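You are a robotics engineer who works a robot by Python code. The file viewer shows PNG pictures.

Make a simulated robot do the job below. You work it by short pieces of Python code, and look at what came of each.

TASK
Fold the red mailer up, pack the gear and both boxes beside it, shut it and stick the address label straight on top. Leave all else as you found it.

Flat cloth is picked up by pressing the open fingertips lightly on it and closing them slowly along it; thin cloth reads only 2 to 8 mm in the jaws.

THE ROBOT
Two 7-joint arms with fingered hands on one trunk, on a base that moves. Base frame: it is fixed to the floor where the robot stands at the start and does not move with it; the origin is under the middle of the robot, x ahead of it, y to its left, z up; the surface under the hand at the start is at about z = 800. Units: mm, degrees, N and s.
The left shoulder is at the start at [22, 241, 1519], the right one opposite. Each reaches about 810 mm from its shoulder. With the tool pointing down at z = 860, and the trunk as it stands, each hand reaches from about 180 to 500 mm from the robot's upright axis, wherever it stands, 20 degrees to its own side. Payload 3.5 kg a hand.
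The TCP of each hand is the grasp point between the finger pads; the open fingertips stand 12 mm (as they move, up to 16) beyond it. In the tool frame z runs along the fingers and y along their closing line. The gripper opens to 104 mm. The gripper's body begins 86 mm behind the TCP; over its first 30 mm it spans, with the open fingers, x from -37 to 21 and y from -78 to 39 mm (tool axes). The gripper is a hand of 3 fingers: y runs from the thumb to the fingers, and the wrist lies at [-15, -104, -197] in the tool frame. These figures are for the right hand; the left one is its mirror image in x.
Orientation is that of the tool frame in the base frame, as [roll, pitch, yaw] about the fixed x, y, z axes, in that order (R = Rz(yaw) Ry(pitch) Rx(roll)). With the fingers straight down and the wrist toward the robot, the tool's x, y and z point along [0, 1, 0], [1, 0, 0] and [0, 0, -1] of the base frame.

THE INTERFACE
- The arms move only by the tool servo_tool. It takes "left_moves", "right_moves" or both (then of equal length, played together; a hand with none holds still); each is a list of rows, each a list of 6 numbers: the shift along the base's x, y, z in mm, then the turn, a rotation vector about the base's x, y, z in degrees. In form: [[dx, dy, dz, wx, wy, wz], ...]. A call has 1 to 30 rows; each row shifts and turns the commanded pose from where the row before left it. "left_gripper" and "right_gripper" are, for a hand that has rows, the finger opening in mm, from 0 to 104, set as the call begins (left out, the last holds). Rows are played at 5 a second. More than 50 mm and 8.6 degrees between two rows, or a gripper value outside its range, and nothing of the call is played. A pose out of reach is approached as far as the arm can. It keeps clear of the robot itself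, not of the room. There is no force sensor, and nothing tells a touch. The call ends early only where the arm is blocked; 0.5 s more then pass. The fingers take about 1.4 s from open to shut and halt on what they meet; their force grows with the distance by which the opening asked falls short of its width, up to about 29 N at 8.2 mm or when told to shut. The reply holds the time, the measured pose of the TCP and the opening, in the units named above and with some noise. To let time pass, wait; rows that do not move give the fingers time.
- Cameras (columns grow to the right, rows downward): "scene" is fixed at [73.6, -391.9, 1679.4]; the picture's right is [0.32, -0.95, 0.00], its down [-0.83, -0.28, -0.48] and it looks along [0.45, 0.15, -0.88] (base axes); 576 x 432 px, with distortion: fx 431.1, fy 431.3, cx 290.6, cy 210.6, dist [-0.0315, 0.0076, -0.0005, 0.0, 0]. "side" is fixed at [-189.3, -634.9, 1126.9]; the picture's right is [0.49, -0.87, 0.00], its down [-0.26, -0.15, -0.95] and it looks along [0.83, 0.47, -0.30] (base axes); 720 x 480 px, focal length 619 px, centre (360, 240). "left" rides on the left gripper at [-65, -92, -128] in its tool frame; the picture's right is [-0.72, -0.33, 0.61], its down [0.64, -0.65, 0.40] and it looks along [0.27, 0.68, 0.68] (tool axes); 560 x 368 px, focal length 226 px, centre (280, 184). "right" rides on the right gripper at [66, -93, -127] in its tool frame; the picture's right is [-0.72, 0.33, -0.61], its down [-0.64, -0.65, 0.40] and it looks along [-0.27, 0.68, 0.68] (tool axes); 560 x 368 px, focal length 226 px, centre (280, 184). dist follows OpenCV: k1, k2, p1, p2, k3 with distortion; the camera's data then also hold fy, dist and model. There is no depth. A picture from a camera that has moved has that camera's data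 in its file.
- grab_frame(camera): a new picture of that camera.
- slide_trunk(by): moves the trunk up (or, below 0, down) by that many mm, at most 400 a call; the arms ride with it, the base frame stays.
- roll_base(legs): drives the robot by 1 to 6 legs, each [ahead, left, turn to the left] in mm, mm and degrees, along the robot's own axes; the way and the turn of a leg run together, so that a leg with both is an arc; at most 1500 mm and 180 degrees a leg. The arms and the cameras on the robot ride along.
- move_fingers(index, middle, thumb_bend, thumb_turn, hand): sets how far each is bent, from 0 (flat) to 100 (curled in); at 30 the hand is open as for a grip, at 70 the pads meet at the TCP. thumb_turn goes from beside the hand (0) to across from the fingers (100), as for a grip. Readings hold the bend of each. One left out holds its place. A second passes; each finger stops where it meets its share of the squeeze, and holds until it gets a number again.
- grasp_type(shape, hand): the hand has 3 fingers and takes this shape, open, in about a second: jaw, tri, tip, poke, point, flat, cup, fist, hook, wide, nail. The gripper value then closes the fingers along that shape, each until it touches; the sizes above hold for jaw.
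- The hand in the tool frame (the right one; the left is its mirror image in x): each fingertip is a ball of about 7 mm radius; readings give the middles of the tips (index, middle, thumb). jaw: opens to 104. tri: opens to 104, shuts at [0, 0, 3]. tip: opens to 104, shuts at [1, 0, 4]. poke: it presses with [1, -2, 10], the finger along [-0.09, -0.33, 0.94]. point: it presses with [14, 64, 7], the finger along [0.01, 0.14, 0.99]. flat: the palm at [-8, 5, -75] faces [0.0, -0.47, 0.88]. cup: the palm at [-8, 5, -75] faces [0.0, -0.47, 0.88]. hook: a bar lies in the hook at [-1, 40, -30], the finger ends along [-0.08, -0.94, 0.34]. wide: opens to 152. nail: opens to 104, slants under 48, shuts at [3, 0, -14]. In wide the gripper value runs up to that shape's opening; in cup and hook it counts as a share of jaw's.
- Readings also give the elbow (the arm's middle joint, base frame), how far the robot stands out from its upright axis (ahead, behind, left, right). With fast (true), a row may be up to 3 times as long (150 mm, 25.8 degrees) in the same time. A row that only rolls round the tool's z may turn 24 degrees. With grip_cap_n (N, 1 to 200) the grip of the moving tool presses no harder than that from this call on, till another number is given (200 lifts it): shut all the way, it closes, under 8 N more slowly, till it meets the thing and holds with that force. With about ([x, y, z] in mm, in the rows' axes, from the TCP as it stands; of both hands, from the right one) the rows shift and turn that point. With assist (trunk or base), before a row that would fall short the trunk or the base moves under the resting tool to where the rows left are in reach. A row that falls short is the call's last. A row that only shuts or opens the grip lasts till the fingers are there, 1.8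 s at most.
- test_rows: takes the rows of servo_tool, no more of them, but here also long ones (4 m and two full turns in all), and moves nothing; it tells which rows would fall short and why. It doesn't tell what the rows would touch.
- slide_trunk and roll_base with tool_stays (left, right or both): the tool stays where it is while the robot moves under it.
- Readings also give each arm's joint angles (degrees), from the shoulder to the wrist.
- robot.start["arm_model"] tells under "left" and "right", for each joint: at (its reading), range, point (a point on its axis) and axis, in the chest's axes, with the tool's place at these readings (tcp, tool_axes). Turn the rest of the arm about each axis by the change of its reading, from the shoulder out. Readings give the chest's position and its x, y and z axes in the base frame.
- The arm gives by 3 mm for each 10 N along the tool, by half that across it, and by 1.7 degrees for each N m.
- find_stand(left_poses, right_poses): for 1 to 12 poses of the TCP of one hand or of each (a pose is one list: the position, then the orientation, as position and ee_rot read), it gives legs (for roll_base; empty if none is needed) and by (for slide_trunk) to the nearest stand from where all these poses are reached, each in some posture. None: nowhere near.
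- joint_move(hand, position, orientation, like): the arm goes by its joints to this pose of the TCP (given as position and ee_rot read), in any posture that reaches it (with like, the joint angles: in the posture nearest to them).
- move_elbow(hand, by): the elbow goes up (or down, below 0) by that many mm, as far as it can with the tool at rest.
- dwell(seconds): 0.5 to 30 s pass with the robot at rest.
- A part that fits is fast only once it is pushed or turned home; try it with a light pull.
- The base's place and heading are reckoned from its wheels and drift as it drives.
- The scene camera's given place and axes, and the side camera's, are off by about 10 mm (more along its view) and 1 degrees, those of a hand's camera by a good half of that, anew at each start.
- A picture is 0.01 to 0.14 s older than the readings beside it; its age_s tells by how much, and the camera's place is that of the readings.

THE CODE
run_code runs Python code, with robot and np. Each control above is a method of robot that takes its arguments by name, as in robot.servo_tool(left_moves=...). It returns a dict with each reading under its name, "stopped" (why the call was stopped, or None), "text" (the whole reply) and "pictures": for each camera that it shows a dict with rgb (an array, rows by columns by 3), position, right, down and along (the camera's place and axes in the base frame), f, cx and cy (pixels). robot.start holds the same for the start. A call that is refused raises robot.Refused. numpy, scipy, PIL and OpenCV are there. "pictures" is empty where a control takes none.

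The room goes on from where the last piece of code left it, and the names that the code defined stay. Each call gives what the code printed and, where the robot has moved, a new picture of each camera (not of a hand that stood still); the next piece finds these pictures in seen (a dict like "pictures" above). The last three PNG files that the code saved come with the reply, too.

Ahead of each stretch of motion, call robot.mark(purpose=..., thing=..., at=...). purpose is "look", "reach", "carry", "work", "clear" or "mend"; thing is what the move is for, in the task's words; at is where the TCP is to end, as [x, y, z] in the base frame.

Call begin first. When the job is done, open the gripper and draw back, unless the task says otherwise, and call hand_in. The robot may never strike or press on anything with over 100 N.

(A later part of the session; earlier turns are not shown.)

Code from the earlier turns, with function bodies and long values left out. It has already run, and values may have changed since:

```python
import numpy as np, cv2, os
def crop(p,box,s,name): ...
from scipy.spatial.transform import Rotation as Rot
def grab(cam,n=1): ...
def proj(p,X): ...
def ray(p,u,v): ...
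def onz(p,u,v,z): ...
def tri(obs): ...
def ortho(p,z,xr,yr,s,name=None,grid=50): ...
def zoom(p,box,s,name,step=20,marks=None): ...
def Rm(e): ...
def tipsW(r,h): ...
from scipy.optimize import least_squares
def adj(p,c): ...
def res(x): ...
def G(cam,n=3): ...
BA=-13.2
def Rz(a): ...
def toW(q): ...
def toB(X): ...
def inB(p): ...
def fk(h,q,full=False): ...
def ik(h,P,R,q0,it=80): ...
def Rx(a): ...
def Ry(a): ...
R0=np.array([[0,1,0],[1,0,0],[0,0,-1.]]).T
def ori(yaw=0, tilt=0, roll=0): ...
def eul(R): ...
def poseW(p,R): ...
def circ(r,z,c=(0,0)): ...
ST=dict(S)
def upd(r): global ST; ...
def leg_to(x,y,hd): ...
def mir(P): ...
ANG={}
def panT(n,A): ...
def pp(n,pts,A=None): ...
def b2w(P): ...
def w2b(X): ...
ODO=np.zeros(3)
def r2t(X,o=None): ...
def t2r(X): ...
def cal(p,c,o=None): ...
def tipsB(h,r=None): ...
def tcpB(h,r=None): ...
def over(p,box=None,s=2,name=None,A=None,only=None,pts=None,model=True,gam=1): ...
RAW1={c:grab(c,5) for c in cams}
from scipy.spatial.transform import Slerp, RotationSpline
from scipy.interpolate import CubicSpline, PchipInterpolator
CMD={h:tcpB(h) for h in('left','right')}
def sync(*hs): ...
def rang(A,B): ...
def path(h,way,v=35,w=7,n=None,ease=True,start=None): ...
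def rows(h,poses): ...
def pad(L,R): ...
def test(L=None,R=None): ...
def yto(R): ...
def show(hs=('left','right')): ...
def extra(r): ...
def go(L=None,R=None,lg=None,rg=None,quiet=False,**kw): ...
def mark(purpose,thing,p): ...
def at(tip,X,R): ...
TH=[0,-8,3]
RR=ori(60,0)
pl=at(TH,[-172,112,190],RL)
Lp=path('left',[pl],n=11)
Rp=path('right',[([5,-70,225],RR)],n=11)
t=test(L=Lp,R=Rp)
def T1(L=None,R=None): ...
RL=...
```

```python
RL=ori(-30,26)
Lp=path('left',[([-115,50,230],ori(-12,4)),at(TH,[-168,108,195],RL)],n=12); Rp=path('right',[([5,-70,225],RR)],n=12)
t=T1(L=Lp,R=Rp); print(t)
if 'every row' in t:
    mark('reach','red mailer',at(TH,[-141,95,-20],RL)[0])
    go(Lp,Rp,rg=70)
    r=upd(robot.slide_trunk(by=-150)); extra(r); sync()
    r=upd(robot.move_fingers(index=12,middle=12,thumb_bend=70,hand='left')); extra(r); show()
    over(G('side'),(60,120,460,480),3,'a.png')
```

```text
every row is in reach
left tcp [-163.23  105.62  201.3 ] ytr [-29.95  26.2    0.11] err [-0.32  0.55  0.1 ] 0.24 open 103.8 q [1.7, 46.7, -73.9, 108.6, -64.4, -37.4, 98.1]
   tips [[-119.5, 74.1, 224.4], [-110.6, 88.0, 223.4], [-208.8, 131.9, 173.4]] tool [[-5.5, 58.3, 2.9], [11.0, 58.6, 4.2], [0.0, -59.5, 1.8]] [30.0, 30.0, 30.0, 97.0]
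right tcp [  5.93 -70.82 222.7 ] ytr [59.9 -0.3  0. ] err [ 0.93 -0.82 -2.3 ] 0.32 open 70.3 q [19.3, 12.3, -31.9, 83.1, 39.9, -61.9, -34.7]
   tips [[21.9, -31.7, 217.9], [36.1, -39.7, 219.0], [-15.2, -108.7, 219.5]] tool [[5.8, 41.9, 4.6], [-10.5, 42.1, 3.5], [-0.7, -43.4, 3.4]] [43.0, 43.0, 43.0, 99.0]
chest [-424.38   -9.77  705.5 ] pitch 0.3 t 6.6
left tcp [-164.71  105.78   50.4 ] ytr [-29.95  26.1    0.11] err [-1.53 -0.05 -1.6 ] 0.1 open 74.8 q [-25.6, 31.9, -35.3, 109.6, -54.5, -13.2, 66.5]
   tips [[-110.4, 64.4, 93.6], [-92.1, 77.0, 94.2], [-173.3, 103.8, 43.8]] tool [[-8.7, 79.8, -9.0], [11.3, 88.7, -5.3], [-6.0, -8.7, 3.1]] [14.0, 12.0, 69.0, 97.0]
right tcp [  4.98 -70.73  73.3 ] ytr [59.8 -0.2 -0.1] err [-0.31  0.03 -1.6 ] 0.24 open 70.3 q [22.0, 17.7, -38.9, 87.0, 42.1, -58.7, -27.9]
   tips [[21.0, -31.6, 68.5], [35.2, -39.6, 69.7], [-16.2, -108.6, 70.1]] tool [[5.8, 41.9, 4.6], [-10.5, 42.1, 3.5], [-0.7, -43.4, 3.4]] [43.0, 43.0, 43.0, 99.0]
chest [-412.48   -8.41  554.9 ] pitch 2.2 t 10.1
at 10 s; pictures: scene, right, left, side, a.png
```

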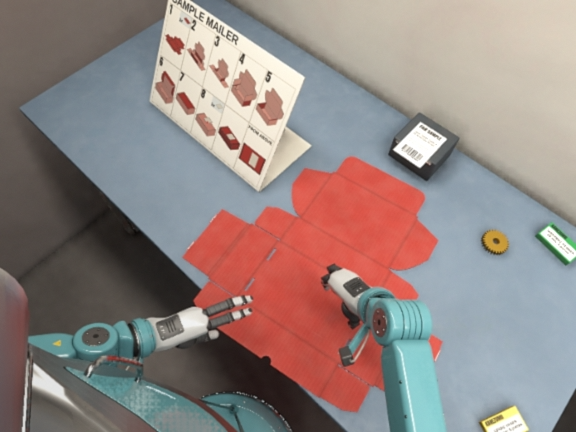

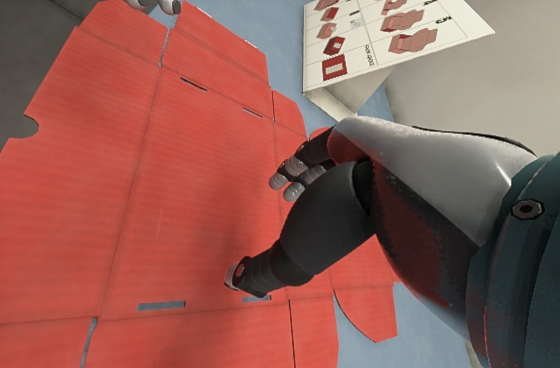

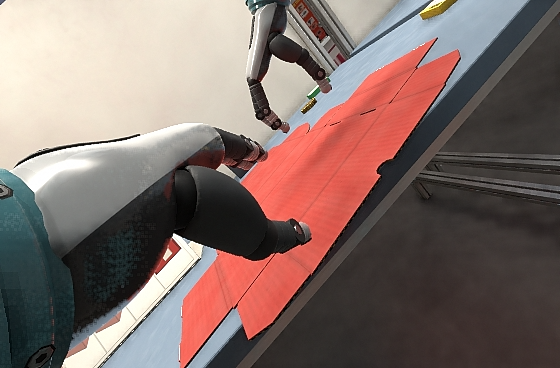

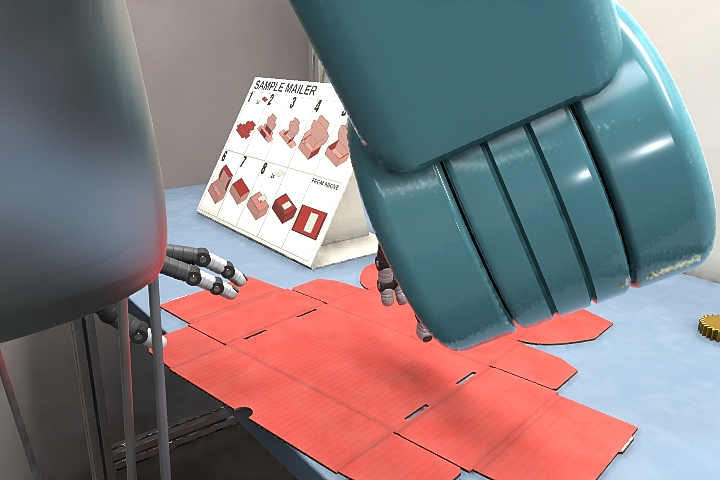

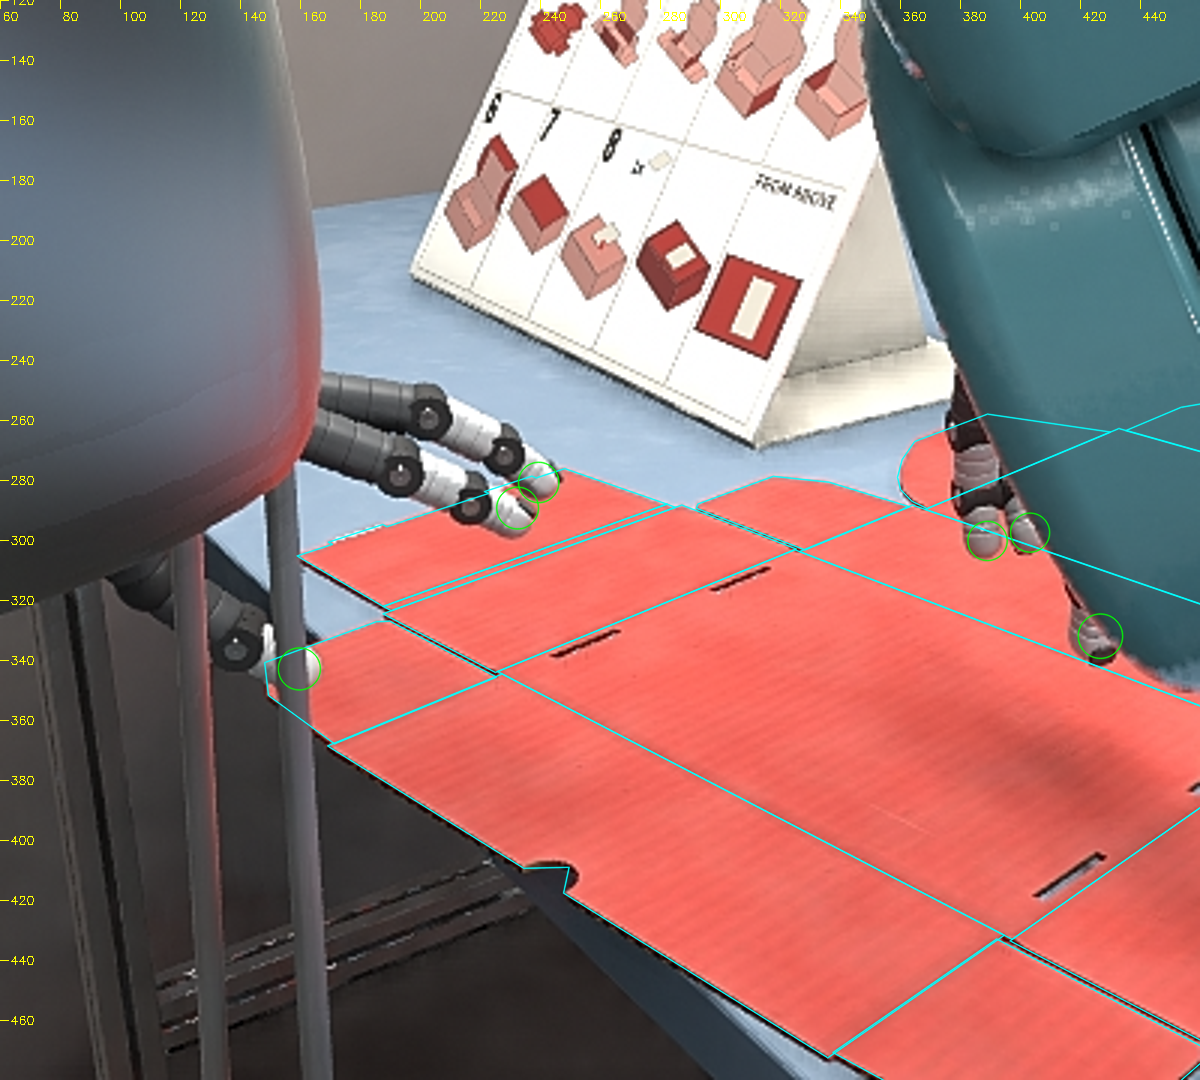

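```python
print(robot.grab_frame(camera='right').keys())
sync()
TH=[-6,-8.7,3.1]
Lp=path('left',[at(TH,[-172,103,-6],RL),at(TH,[-158,97,-16],RL),at(TH,[-142,92,-17],RL)],n=7)
Rp=path('right',[([8,-55,30],RR),([8,-55,9.5],RR)],n=7)
t=T1(Lp,Rp); print(t)
if 'every row' in t:
    mark('reach','red mailer',Lp[-1][0]); go(Lp,Rp)
    over(G('left'),(180,60,480,340),4,'a.png')
```

```text
dict_keys(['stopped', 'text', 'taken', 'pictures'])
every row is in reach
left tcp [-133.04   95.13  -10.5 ] ytr [-29.85  26.     0.11] err [ 0.37  1.17 -0.1 ] 0.22 open 77.9 q [-21.7, 16.4, -25.6, 90.7, -62.6, 2.0, 65.3]
   tips [[-76.8, 53.1, 35.3], [-60.3, 66.4, 33.2], [-141.6, 93.1, -17.1]] tool [[-8.4, 82.7, -10.6], [11.3, 88.7, -5.3], [-6.0, -8.7, 3.1]] [11.0, 12.0, 71.0, 98.0]
right tcp [  8.65 -53.95  13.4 ] ytr [60.2  0.4 -0.4] err [0.65 1.05 3.9 ] 0.6 open 70.2 q [23.1, 12.1, -41.2, 70.8, 44.0, -47.7, -36.4]
   tips [[24.5, -14.7, 9.1], [38.7, -22.6, 10.3], [-12.3, -92.0, 9.7]] tool [[5.8, 41.9, 4.6], [-10.5, 42.1, 3.5], [-0.7, -43.4, 3.4]] [43.0, 43.0, 43.0, 99.0]
chest [-413.11   -8.35  555.  ] pitch 2.1 t 12.0
at 12 s; pictures: scene, right, left, side, a.png
```

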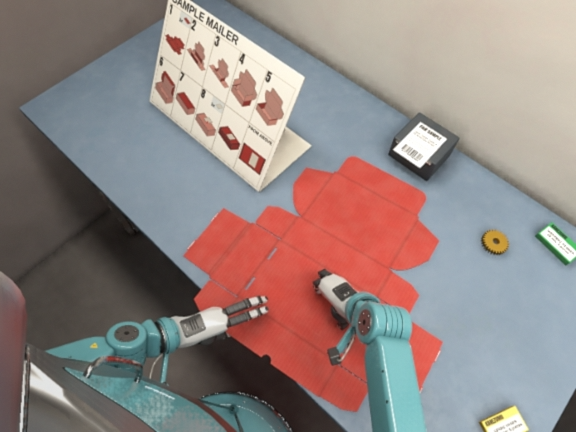

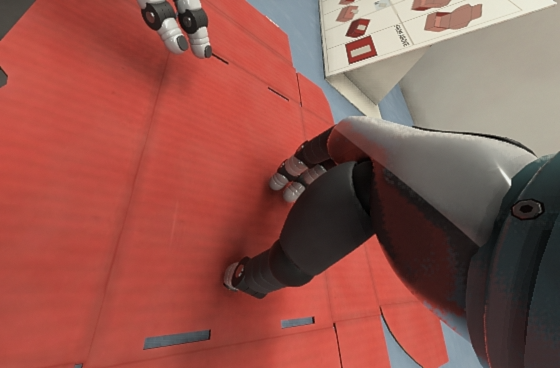

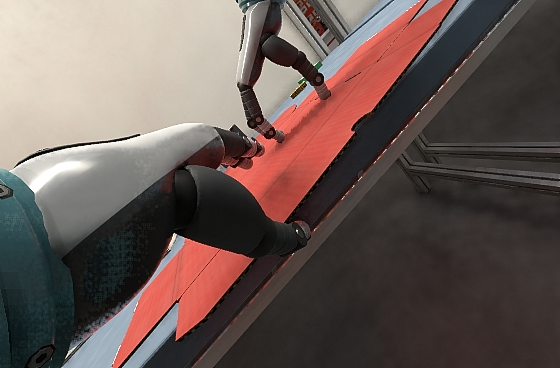

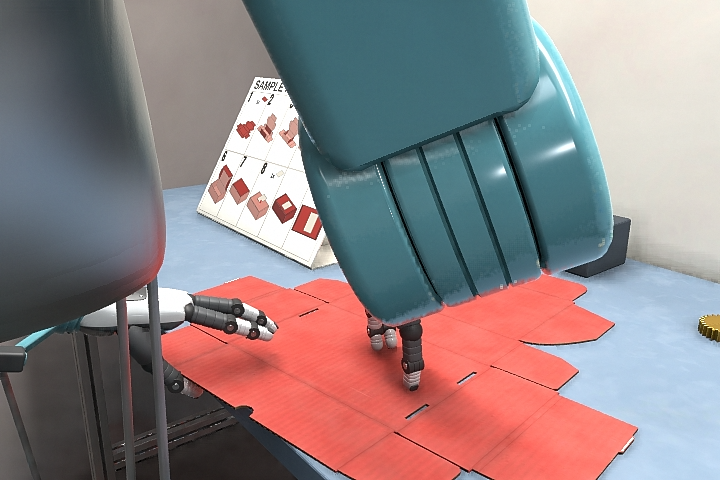

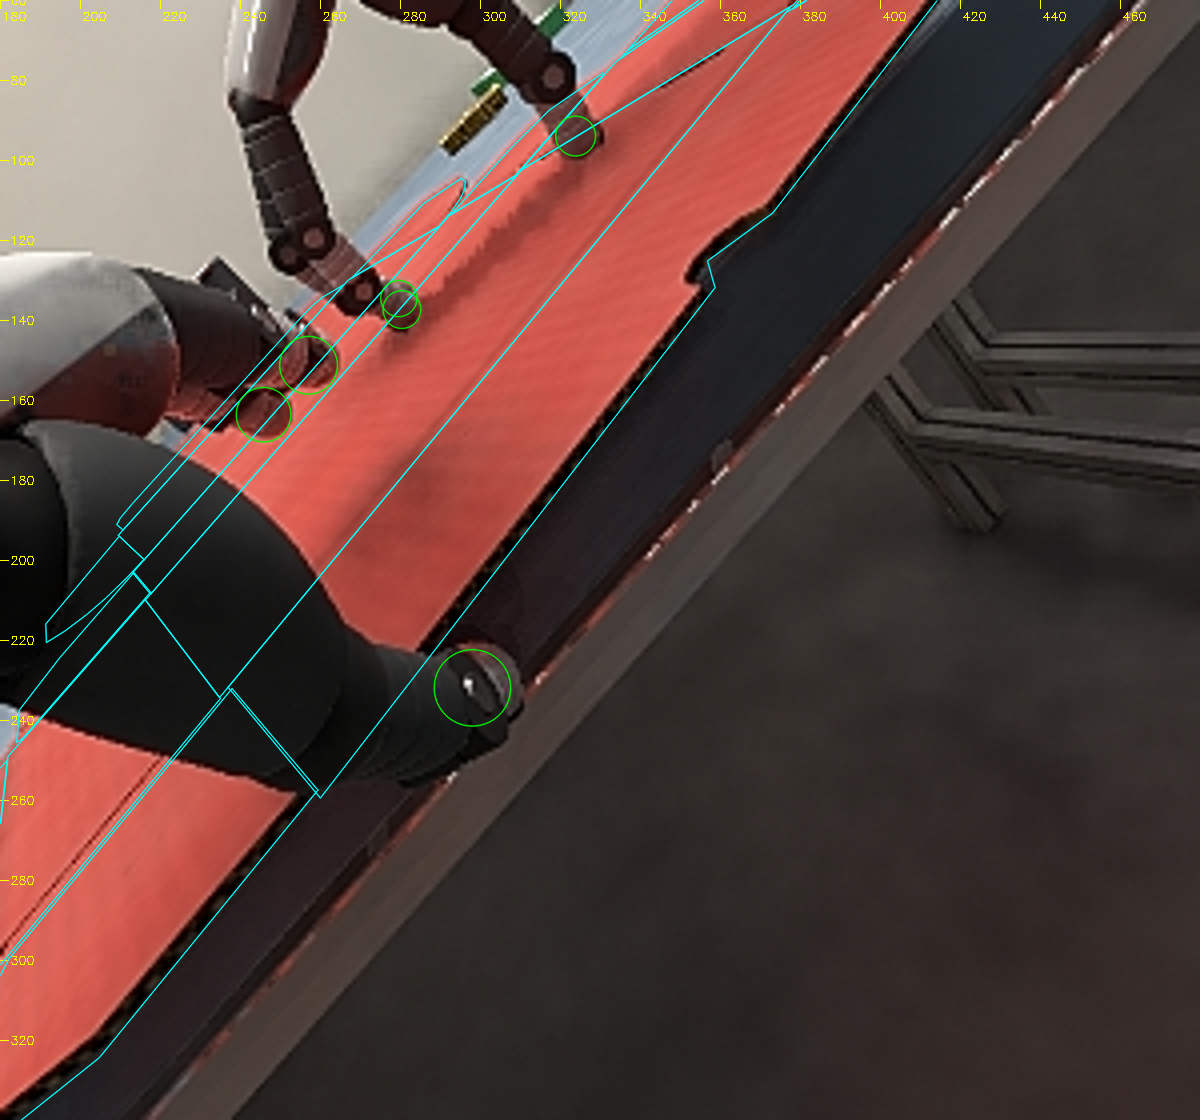

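```python
def arcF(th,r=61,off=9.5,v=90):
    a=np.radians(th); return np.array([-80-r*np.cos(a)-off*np.sin(a),v,1+r*np.sin(a)-off*np.cos(a)])
ths=[2,10,20,31,42,53,64,75,85,95,103,109,112]
Lp=[at(TH,arcF(t,v=92-8*t/112),ori(-30+15*t/112,26-26*min(1,t/100))) for t in ths]
t=T1(Lp); print(t)
if 'every row' in t:
    mark('work','red mailer',Lp[-1][0]); go(Lp); show(['right'])
    ANG['F']=112
    over(G('side'),(100,200,520,480),3,'a.png'); over(G('right'),None,2,'b.png')
```

```text
every row is in reach
left tcp [-54.51  87.46  65.4 ] ytr [-15.1  -0.1  -0.2] err [ 1.49 -0.08  1.18] 0.25 open 73.8 q [14.8, 27.8, -55.5, 106.2, 0.1, -62.8, 47.1]
   tips [[23.2, 57.8, 75.9], [34.1, 75.3, 70.5], [-63.4, 72.5, 65.7]] tool [[-8.4, 82.7, -10.6], [11.3, 88.7, -5.3], [-16.8, -4.7, -0.2]] [11.0, 12.0, 80.0, 73.0]
chest [-412.31   -8.68  557.3 ] pitch 2.1 t 15.2
right tcp [  9.3  -52.77  13.2 ] ytr [60.3  0.6 -0.2] err [1.3  2.23 3.7 ] 0.7 open 70.7 q [23.2, 12.0, -41.2, 70.3, 44.5, -47.5, -36.9]
   tips [[25.1, -13.5, 9.0], [38.7, -22.9, 9.6], [-13.0, -91.4, 10.0]] tool [[5.8, 41.9, 4.6], [-10.7, 40.5, 4.1], [0.2, -44.6, 2.7]] [43.0, 44.0, 42.0, 99.0]
chest [-412.31   -8.68  557.3 ] pitch 2.1 t 15.2
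at 15 s; pictures: scene, left, side, a.png, b.png
```

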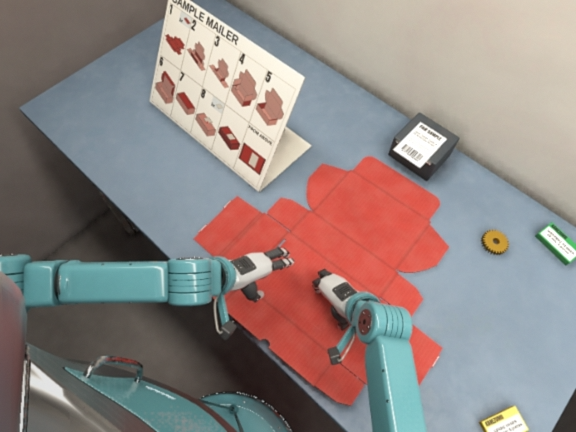

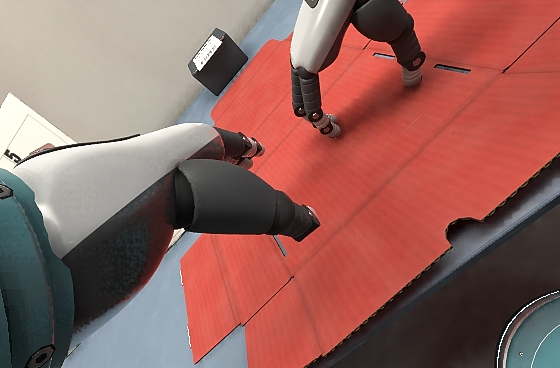

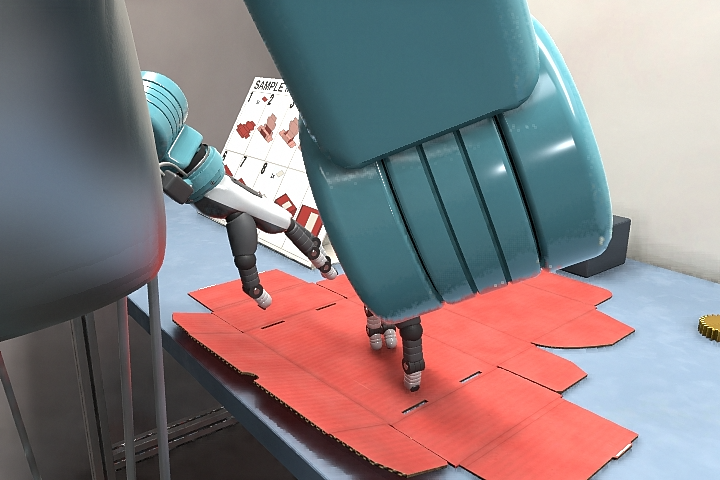

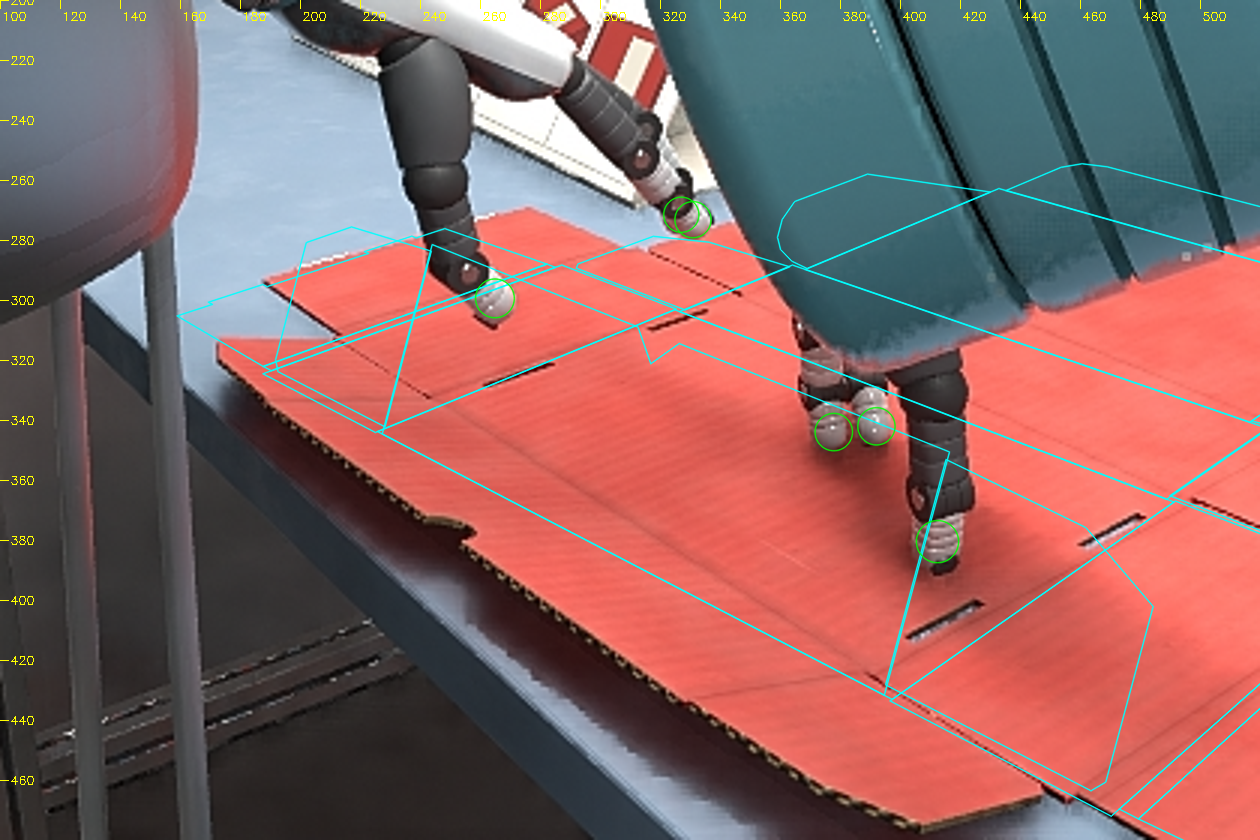

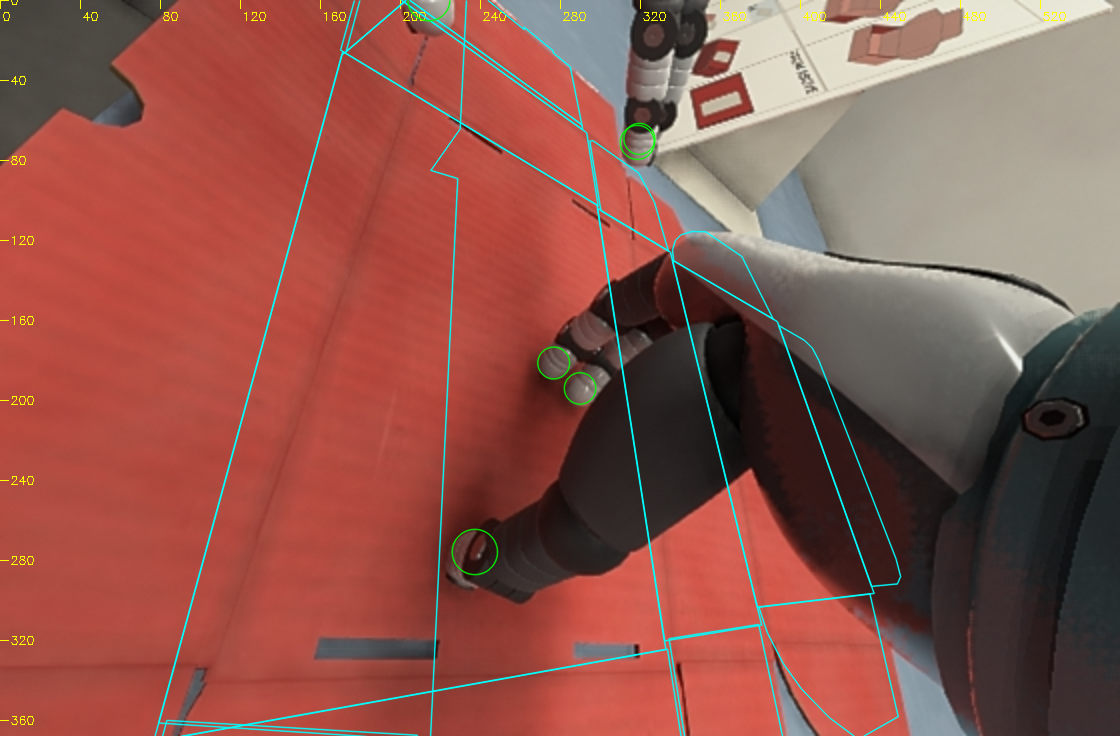

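```python
def fit(obs,free,A0=None,apply=True):
    A=dict(ANG if A0 is None else A0)
    def f(x):
        B=dict(A); B.update(zip(free,x))
        return np.concatenate([proj(p,b2w(pp(n,[q],B)))[0]-uv for p,n,q,uv in obs]+[1e-3*(x-x0)])
    x0=np.array([A.get(k,0) for k in free],float)
    so=least_squares(f,x0,loss='soft_l1'); A.update(zip(free,map(float,so.x)))
    sd=np.sqrt(np.diag(np.linalg.inv(so.jac.T@so.jac)))*.6
    print({k:(round(A[k],1),round(float(s),1)) for k,s in zip(free,sd)},'res',np.linalg.norm(so.fun[:2*len(obs)].reshape(-1,2),axis=1).round(1))
    if apply: ANG.update(A)
    return A
SL={'LB':(42,119.7),'LF':(-42,119.7),'RB':(42,-119.7),'RF':(-42,-119.7)}
sd_=G('side'); ANG['F']=18
fit([(sd_,'base',SL['LB'],(326,306.7)),(sd_,'base',SL['LF'],(272.7,325)),(sd_,'base',SL['RB'],(470.7,377)),(sd_,'base',SL['RF'],(415,406.7)),
(sd_,'iL',(-73.5,281.5),(187.3,294.3)),(sd_,'iL',(73.5,281.5),(276.7,269.3)),(sd_,'base',(-81.5,123.5),(244,332.3)),(sd_,'base',(-81.5,-123.5),(389.3,424.7)),
(sd_,'eFL',(-136.5,198.5),(172.3,313.3)),(sd_,'eFR',(-136.5,-198.5),(407,475.3))],['du','dv','yaw','F'])
over(sd_,(140,220,680,480),3,'a.png'); over(G('left'),(150,0,560,368),3,'b.png'); over(G('scene'),(170,140,470,432),4,'c.png')
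```

```text
{'du': (18.6, 0.4), 'dv': (1.9, 0.4), 'yaw': (-6.1, 0.1), 'F': (17.0, 0.6)} res [0.3 0.3 0.1 0.  1.2 0.6 1.1 1.3 0.5 0.9]
at 15 s; pictures: a.png, b.png, c.png
```

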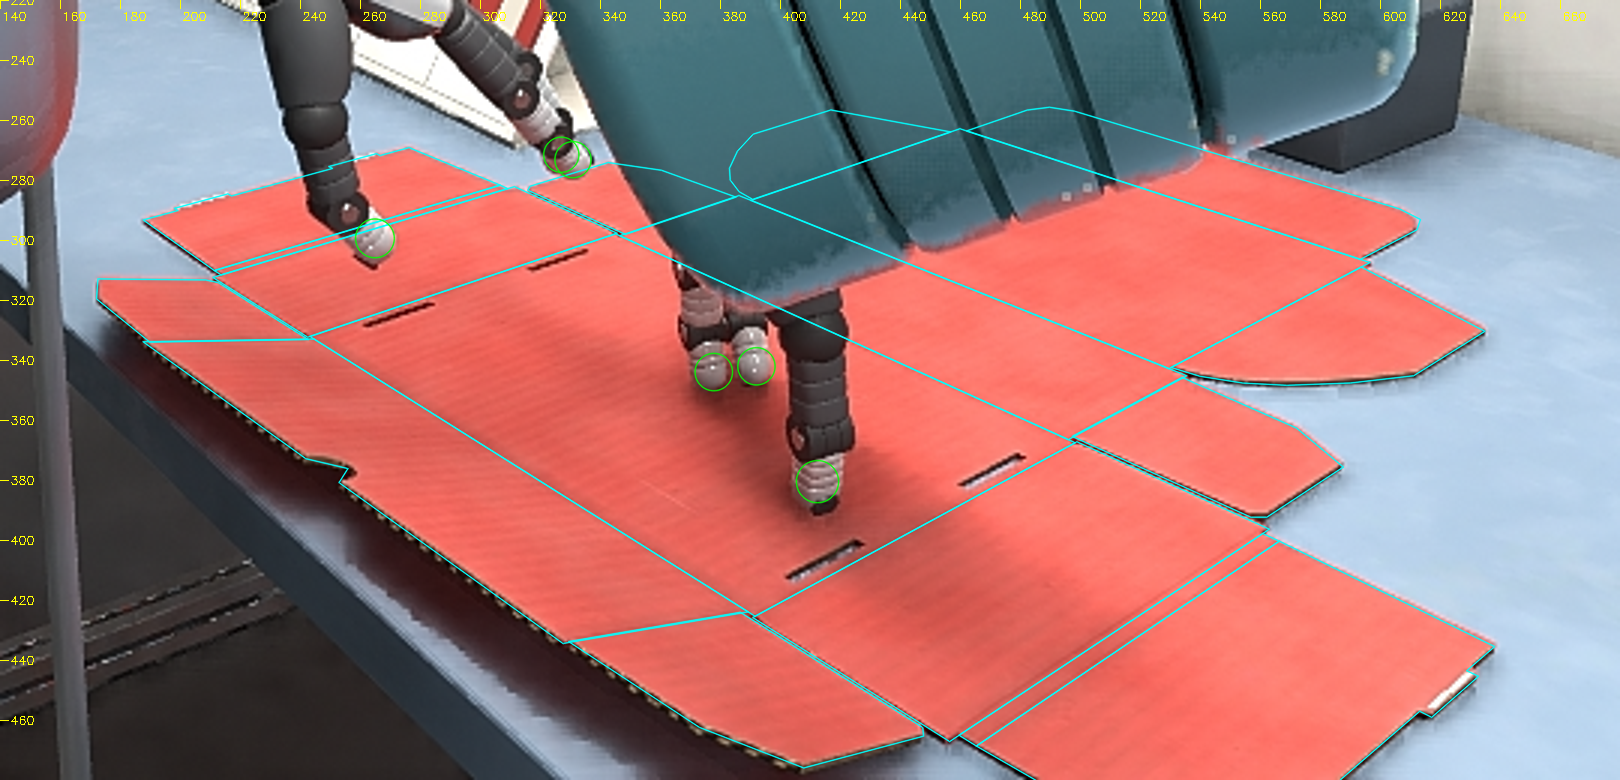

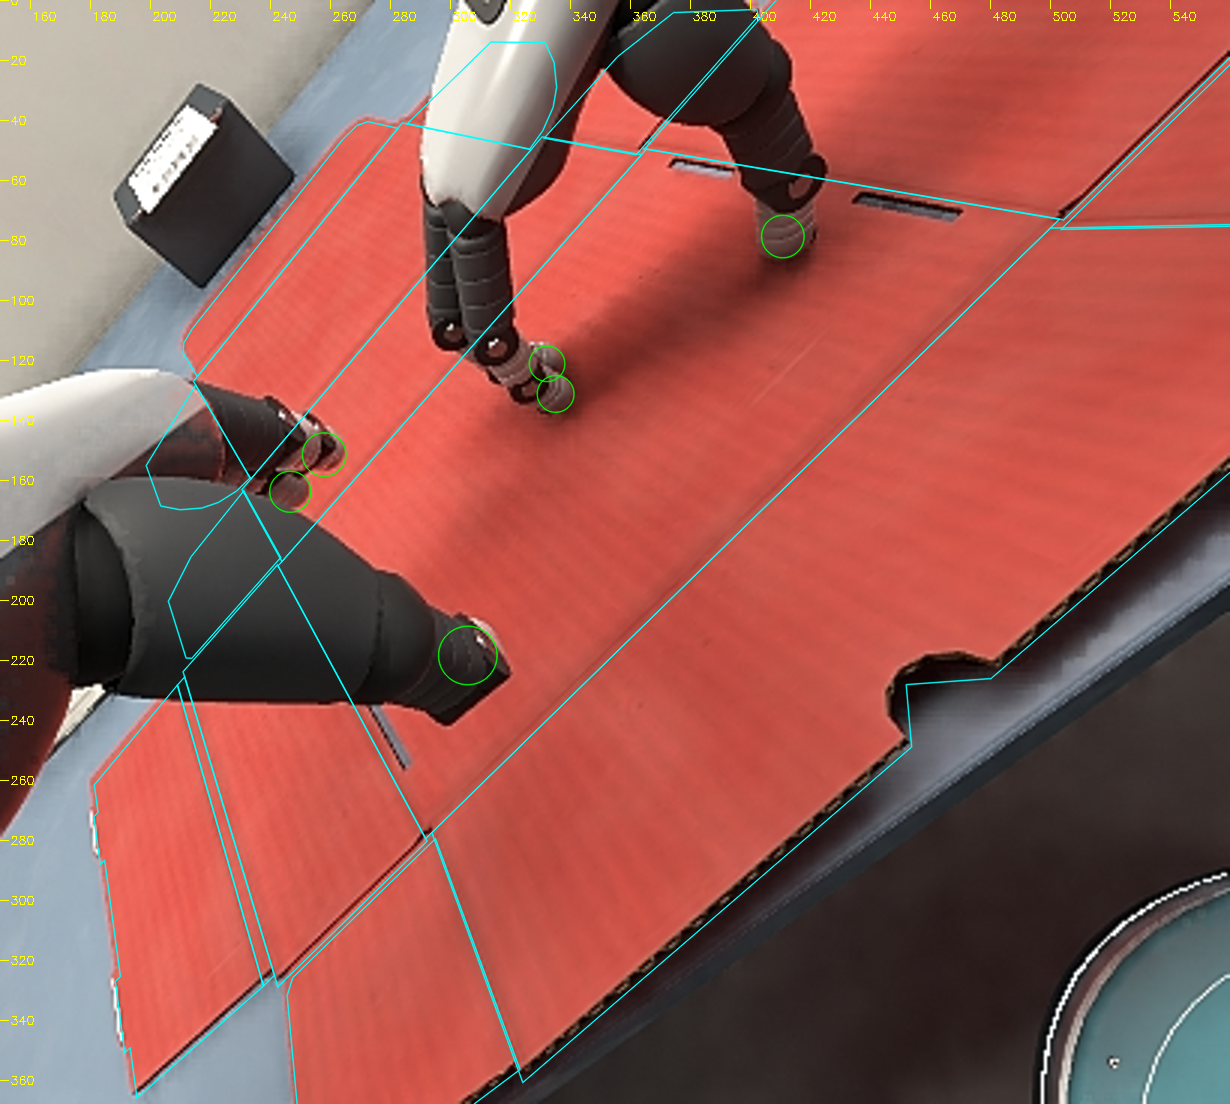

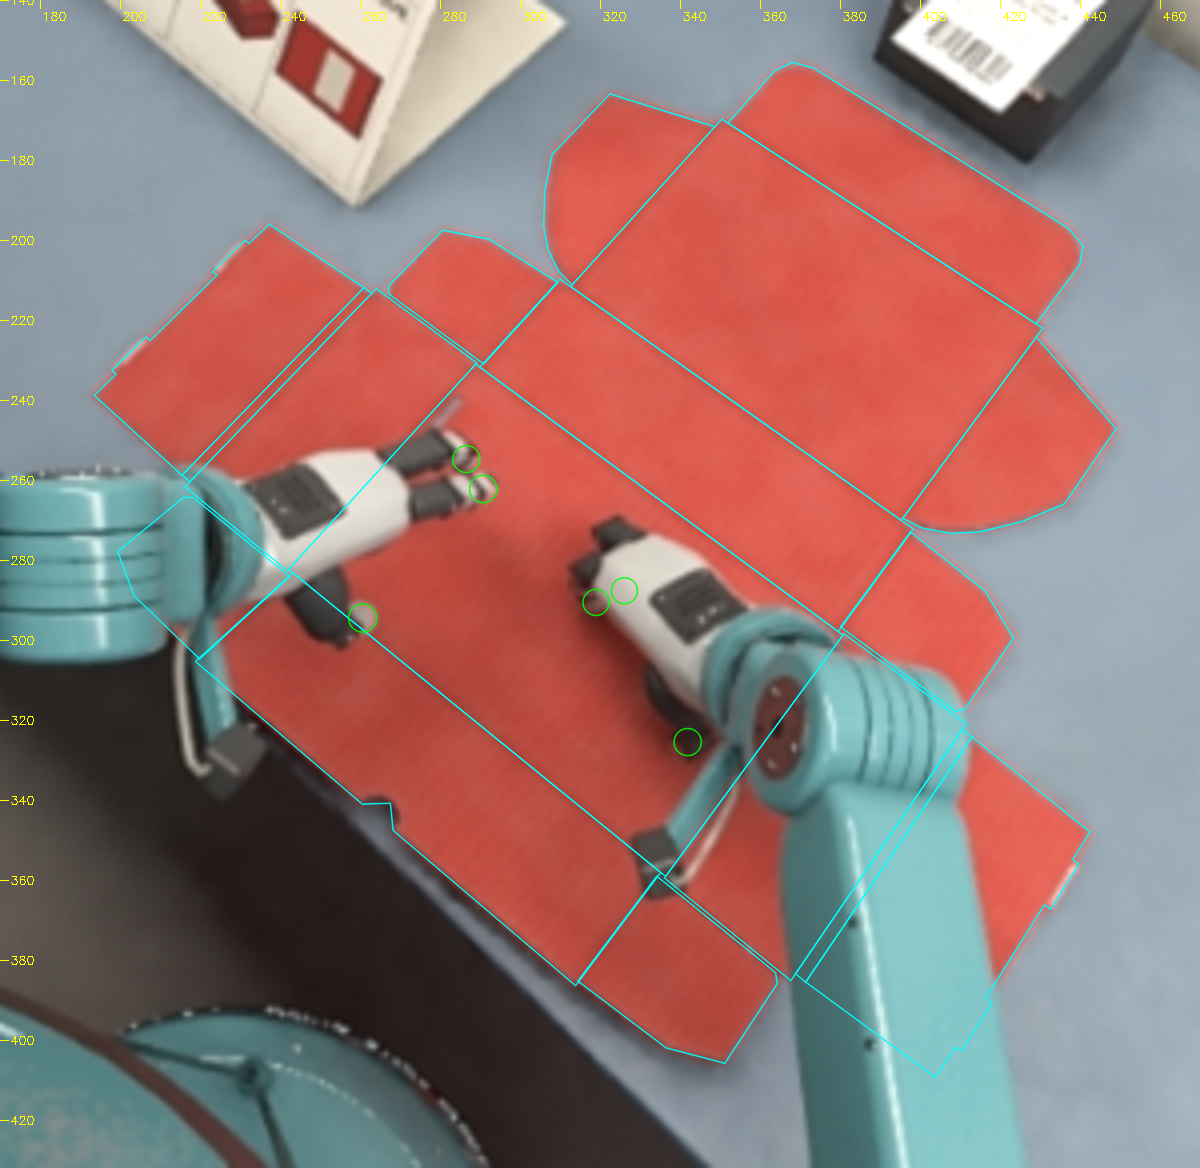

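```python
def loc(p,A=None): return pp('base',[p],A)[0]
def lori(yaw=0,tilt=0,roll=0): return ori(yaw+ANG.get('yaw',0),tilt,roll)
print([np.round(grab('right')['position'],1) for i in range(4)])
RR=lori(88,0)
p0=CMD['right'][0]
Rp=path('right',[(p0+[0,3,16],ori(66)),(loc([5,-35,26]),RR),(loc([5,-35,20]),RR)],n=8)
TH=[0,-26,4]; RL=ori(-28,24)
Lp=path('left',[([-120,100,66],ori(-24,12)),at(TH,[-192,105,35],RL)],n=8)
t=T1(Lp,Rp); print(t)
if 'every row' in t:
    mark('mend','red mailer',Rp[-1][0]); go(Lp,Rp,lg=36,rg=104)
    over(G('side'),(60,200,500,480),3,'a.png')
```

```text
[array([ 224.8, -415.6,  940.8]), array([ 224.8, -415.6,  940.8]), array([ 224.8, -415.6,  940.8]), array([ 224.8, -415.6,  940.8])]
every row is in reach
left tcp [-170.91   93.24   49.6 ] ytr [-27.91  23.6   -0.22] err [ 1.56 -1.38  0.37] 0.45 open 35.5 q [-20.5, 35.0, -45.2, 111.1, -54.6, -23.9, 71.0]
   tips [[-152.5, 75.9, 56.4], [-144.7, 91.4, 56.3], [-190.4, 104.1, 36.0]] tool [[-6.7, 25.1, 3.6], [10.7, 24.7, 3.4], [0.5, -25.9, 3.5]] [57.0, 56.0, 56.0, 100.0]
right tcp [ 20.73 -33.65  21.  ] ytr [82.2  0.4 -0.2] err [ 0.92 -0.27  1.  ] 0.53 open 97.0 q [34.1, 7.4, -44.9, 55.1, 62.3, -55.6, -65.6]
   tips [[23.0, 22.6, 17.2], [39.4, 24.6, 17.3], [13.2, -93.6, 19.9]] tool [[5.4, 56.0, 4.2], [-10.6, 60.2, 4.2], [-0.7, -60.4, 0.7]] [31.0, 29.0, 34.0, 97.0]
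chest [-410.52   -8.88  556.3 ] pitch 2.2 t 17.3
at 18 s; pictures: scene, right, left, side, a.png
```

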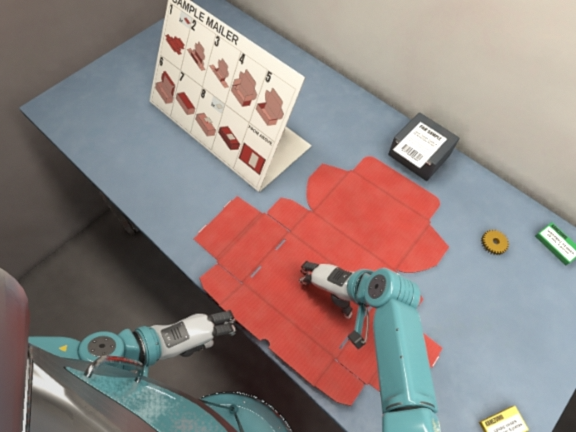

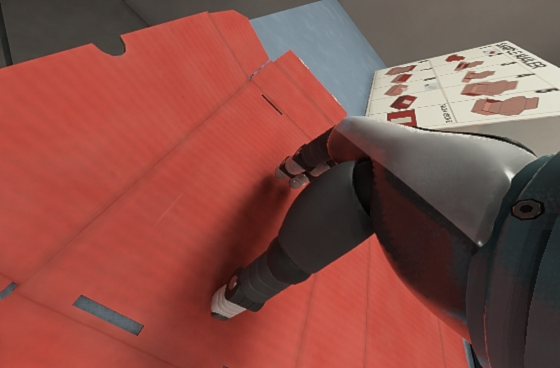

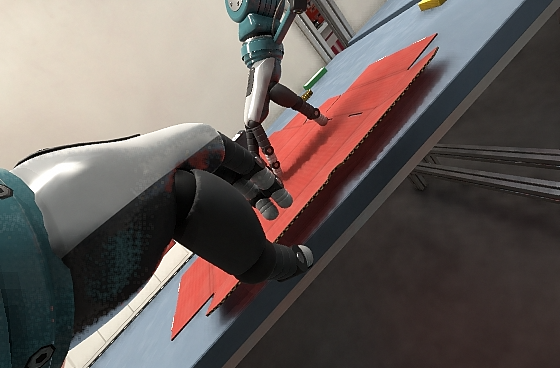

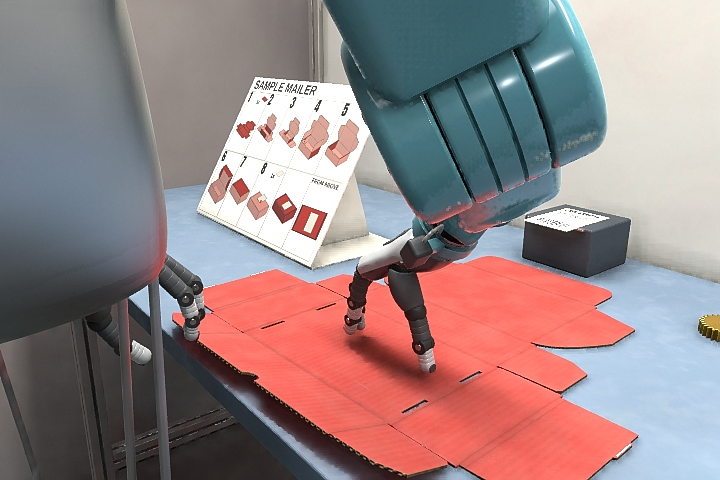

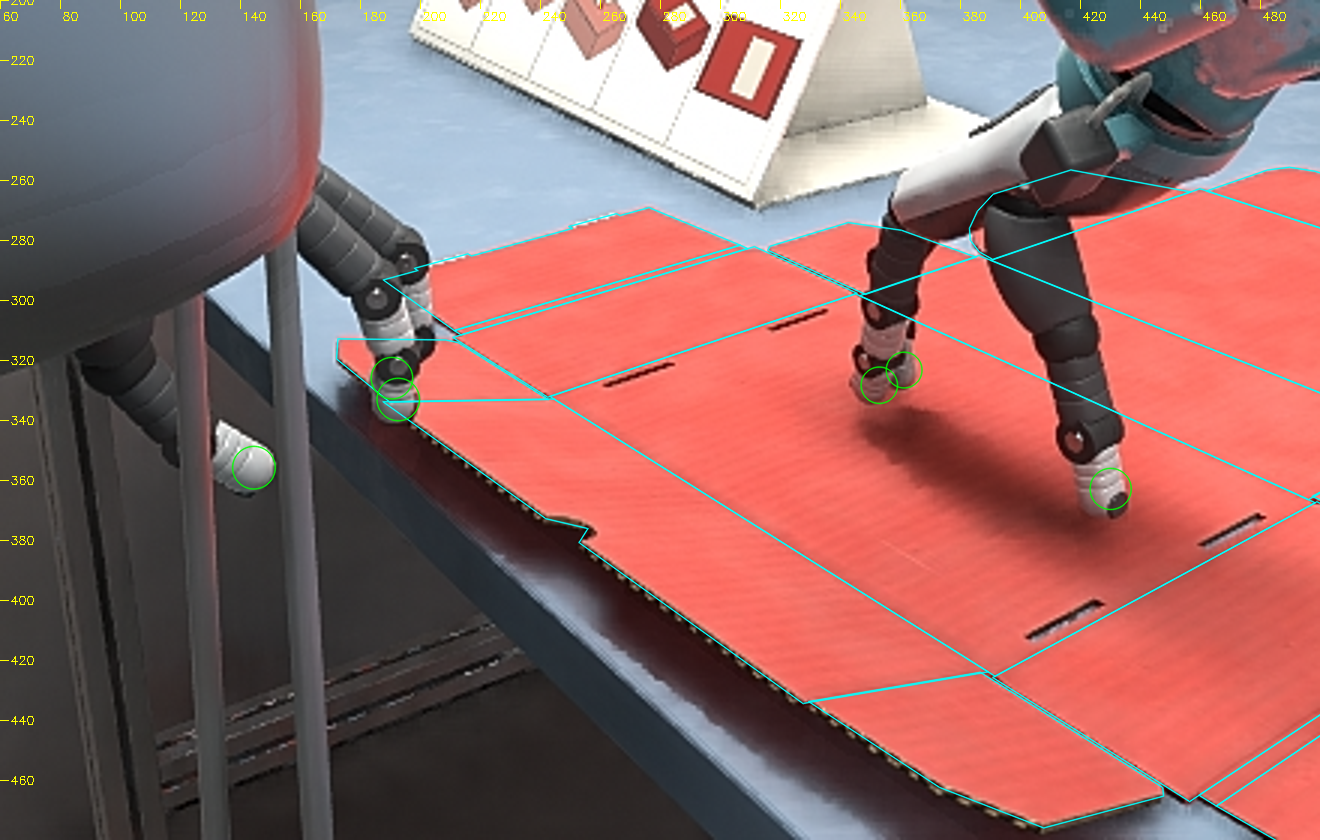

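```python
A1=dict(ANG,du=-15,dv=0,yaw=-3)
RR1=ori(85,0)
Rp=[(loc([5,-35,14]),RR),(loc([5,-35,8]),RR)]
Rp+=path('right',[(loc([5,-35,8],A1),RR1)],n=4,start=Rp[-1])+[(loc([5,-35,4],A1),RR1)]
Lp=path('left',[at(TH,[-186,96,2],RL)],n=7)
t=T1(Lp,Rp); print(t)
if 'every row' in t:
    mark('mend','red mailer',Rp[-1][0]); go(Lp,Rp); ANG.update(A1)
    over(G('side'),(100,220,660,480),3,'a.png');over(G('left'),(150,0,560,368),3,'b.png')
```

```text
every row is in reach
left tcp [-164.16   85.47   17.4 ] ytr [-27.96  23.6   -0.11] err [ 2.31 -0.14  1.17] 0.41 open 35.6 q [-20.1, 28.6, -42.3, 101.7, -62.6, -17.9, 76.0]
   tips [[-145.7, 68.1, 24.2], [-137.9, 83.7, 24.2], [-183.6, 96.4, 3.8]] tool [[-6.7, 25.1, 3.6], [10.7, 24.7, 3.4], [0.5, -25.9, 3.5]] [56.0, 56.0, 56.0, 100.0]
right tcp [ -8.44 -33.2   11.1 ] ytr [84.92  1.6  -0.7 ] err [3.4  2.01 7.1 ] 1.75 open 93.0 q [29.8, 9.5, -45.4, 60.1, 62.7, -55.0, -67.4]
   tips [[-8.7, 25.3, 10.2], [7.5, 25.9, 8.7], [-14.1, -89.7, 8.4]] tool [[5.5, 58.2, 2.5], [-10.6, 60.2, 4.2], [0.6, -56.8, 1.1]] [31.0, 30.0, 38.0, 97.0]
chest [-412.64   -9.89  556.7 ] pitch 2.1 t 23.3
at 26 s; pictures: scene, right, left, side, a.png, b.png
```

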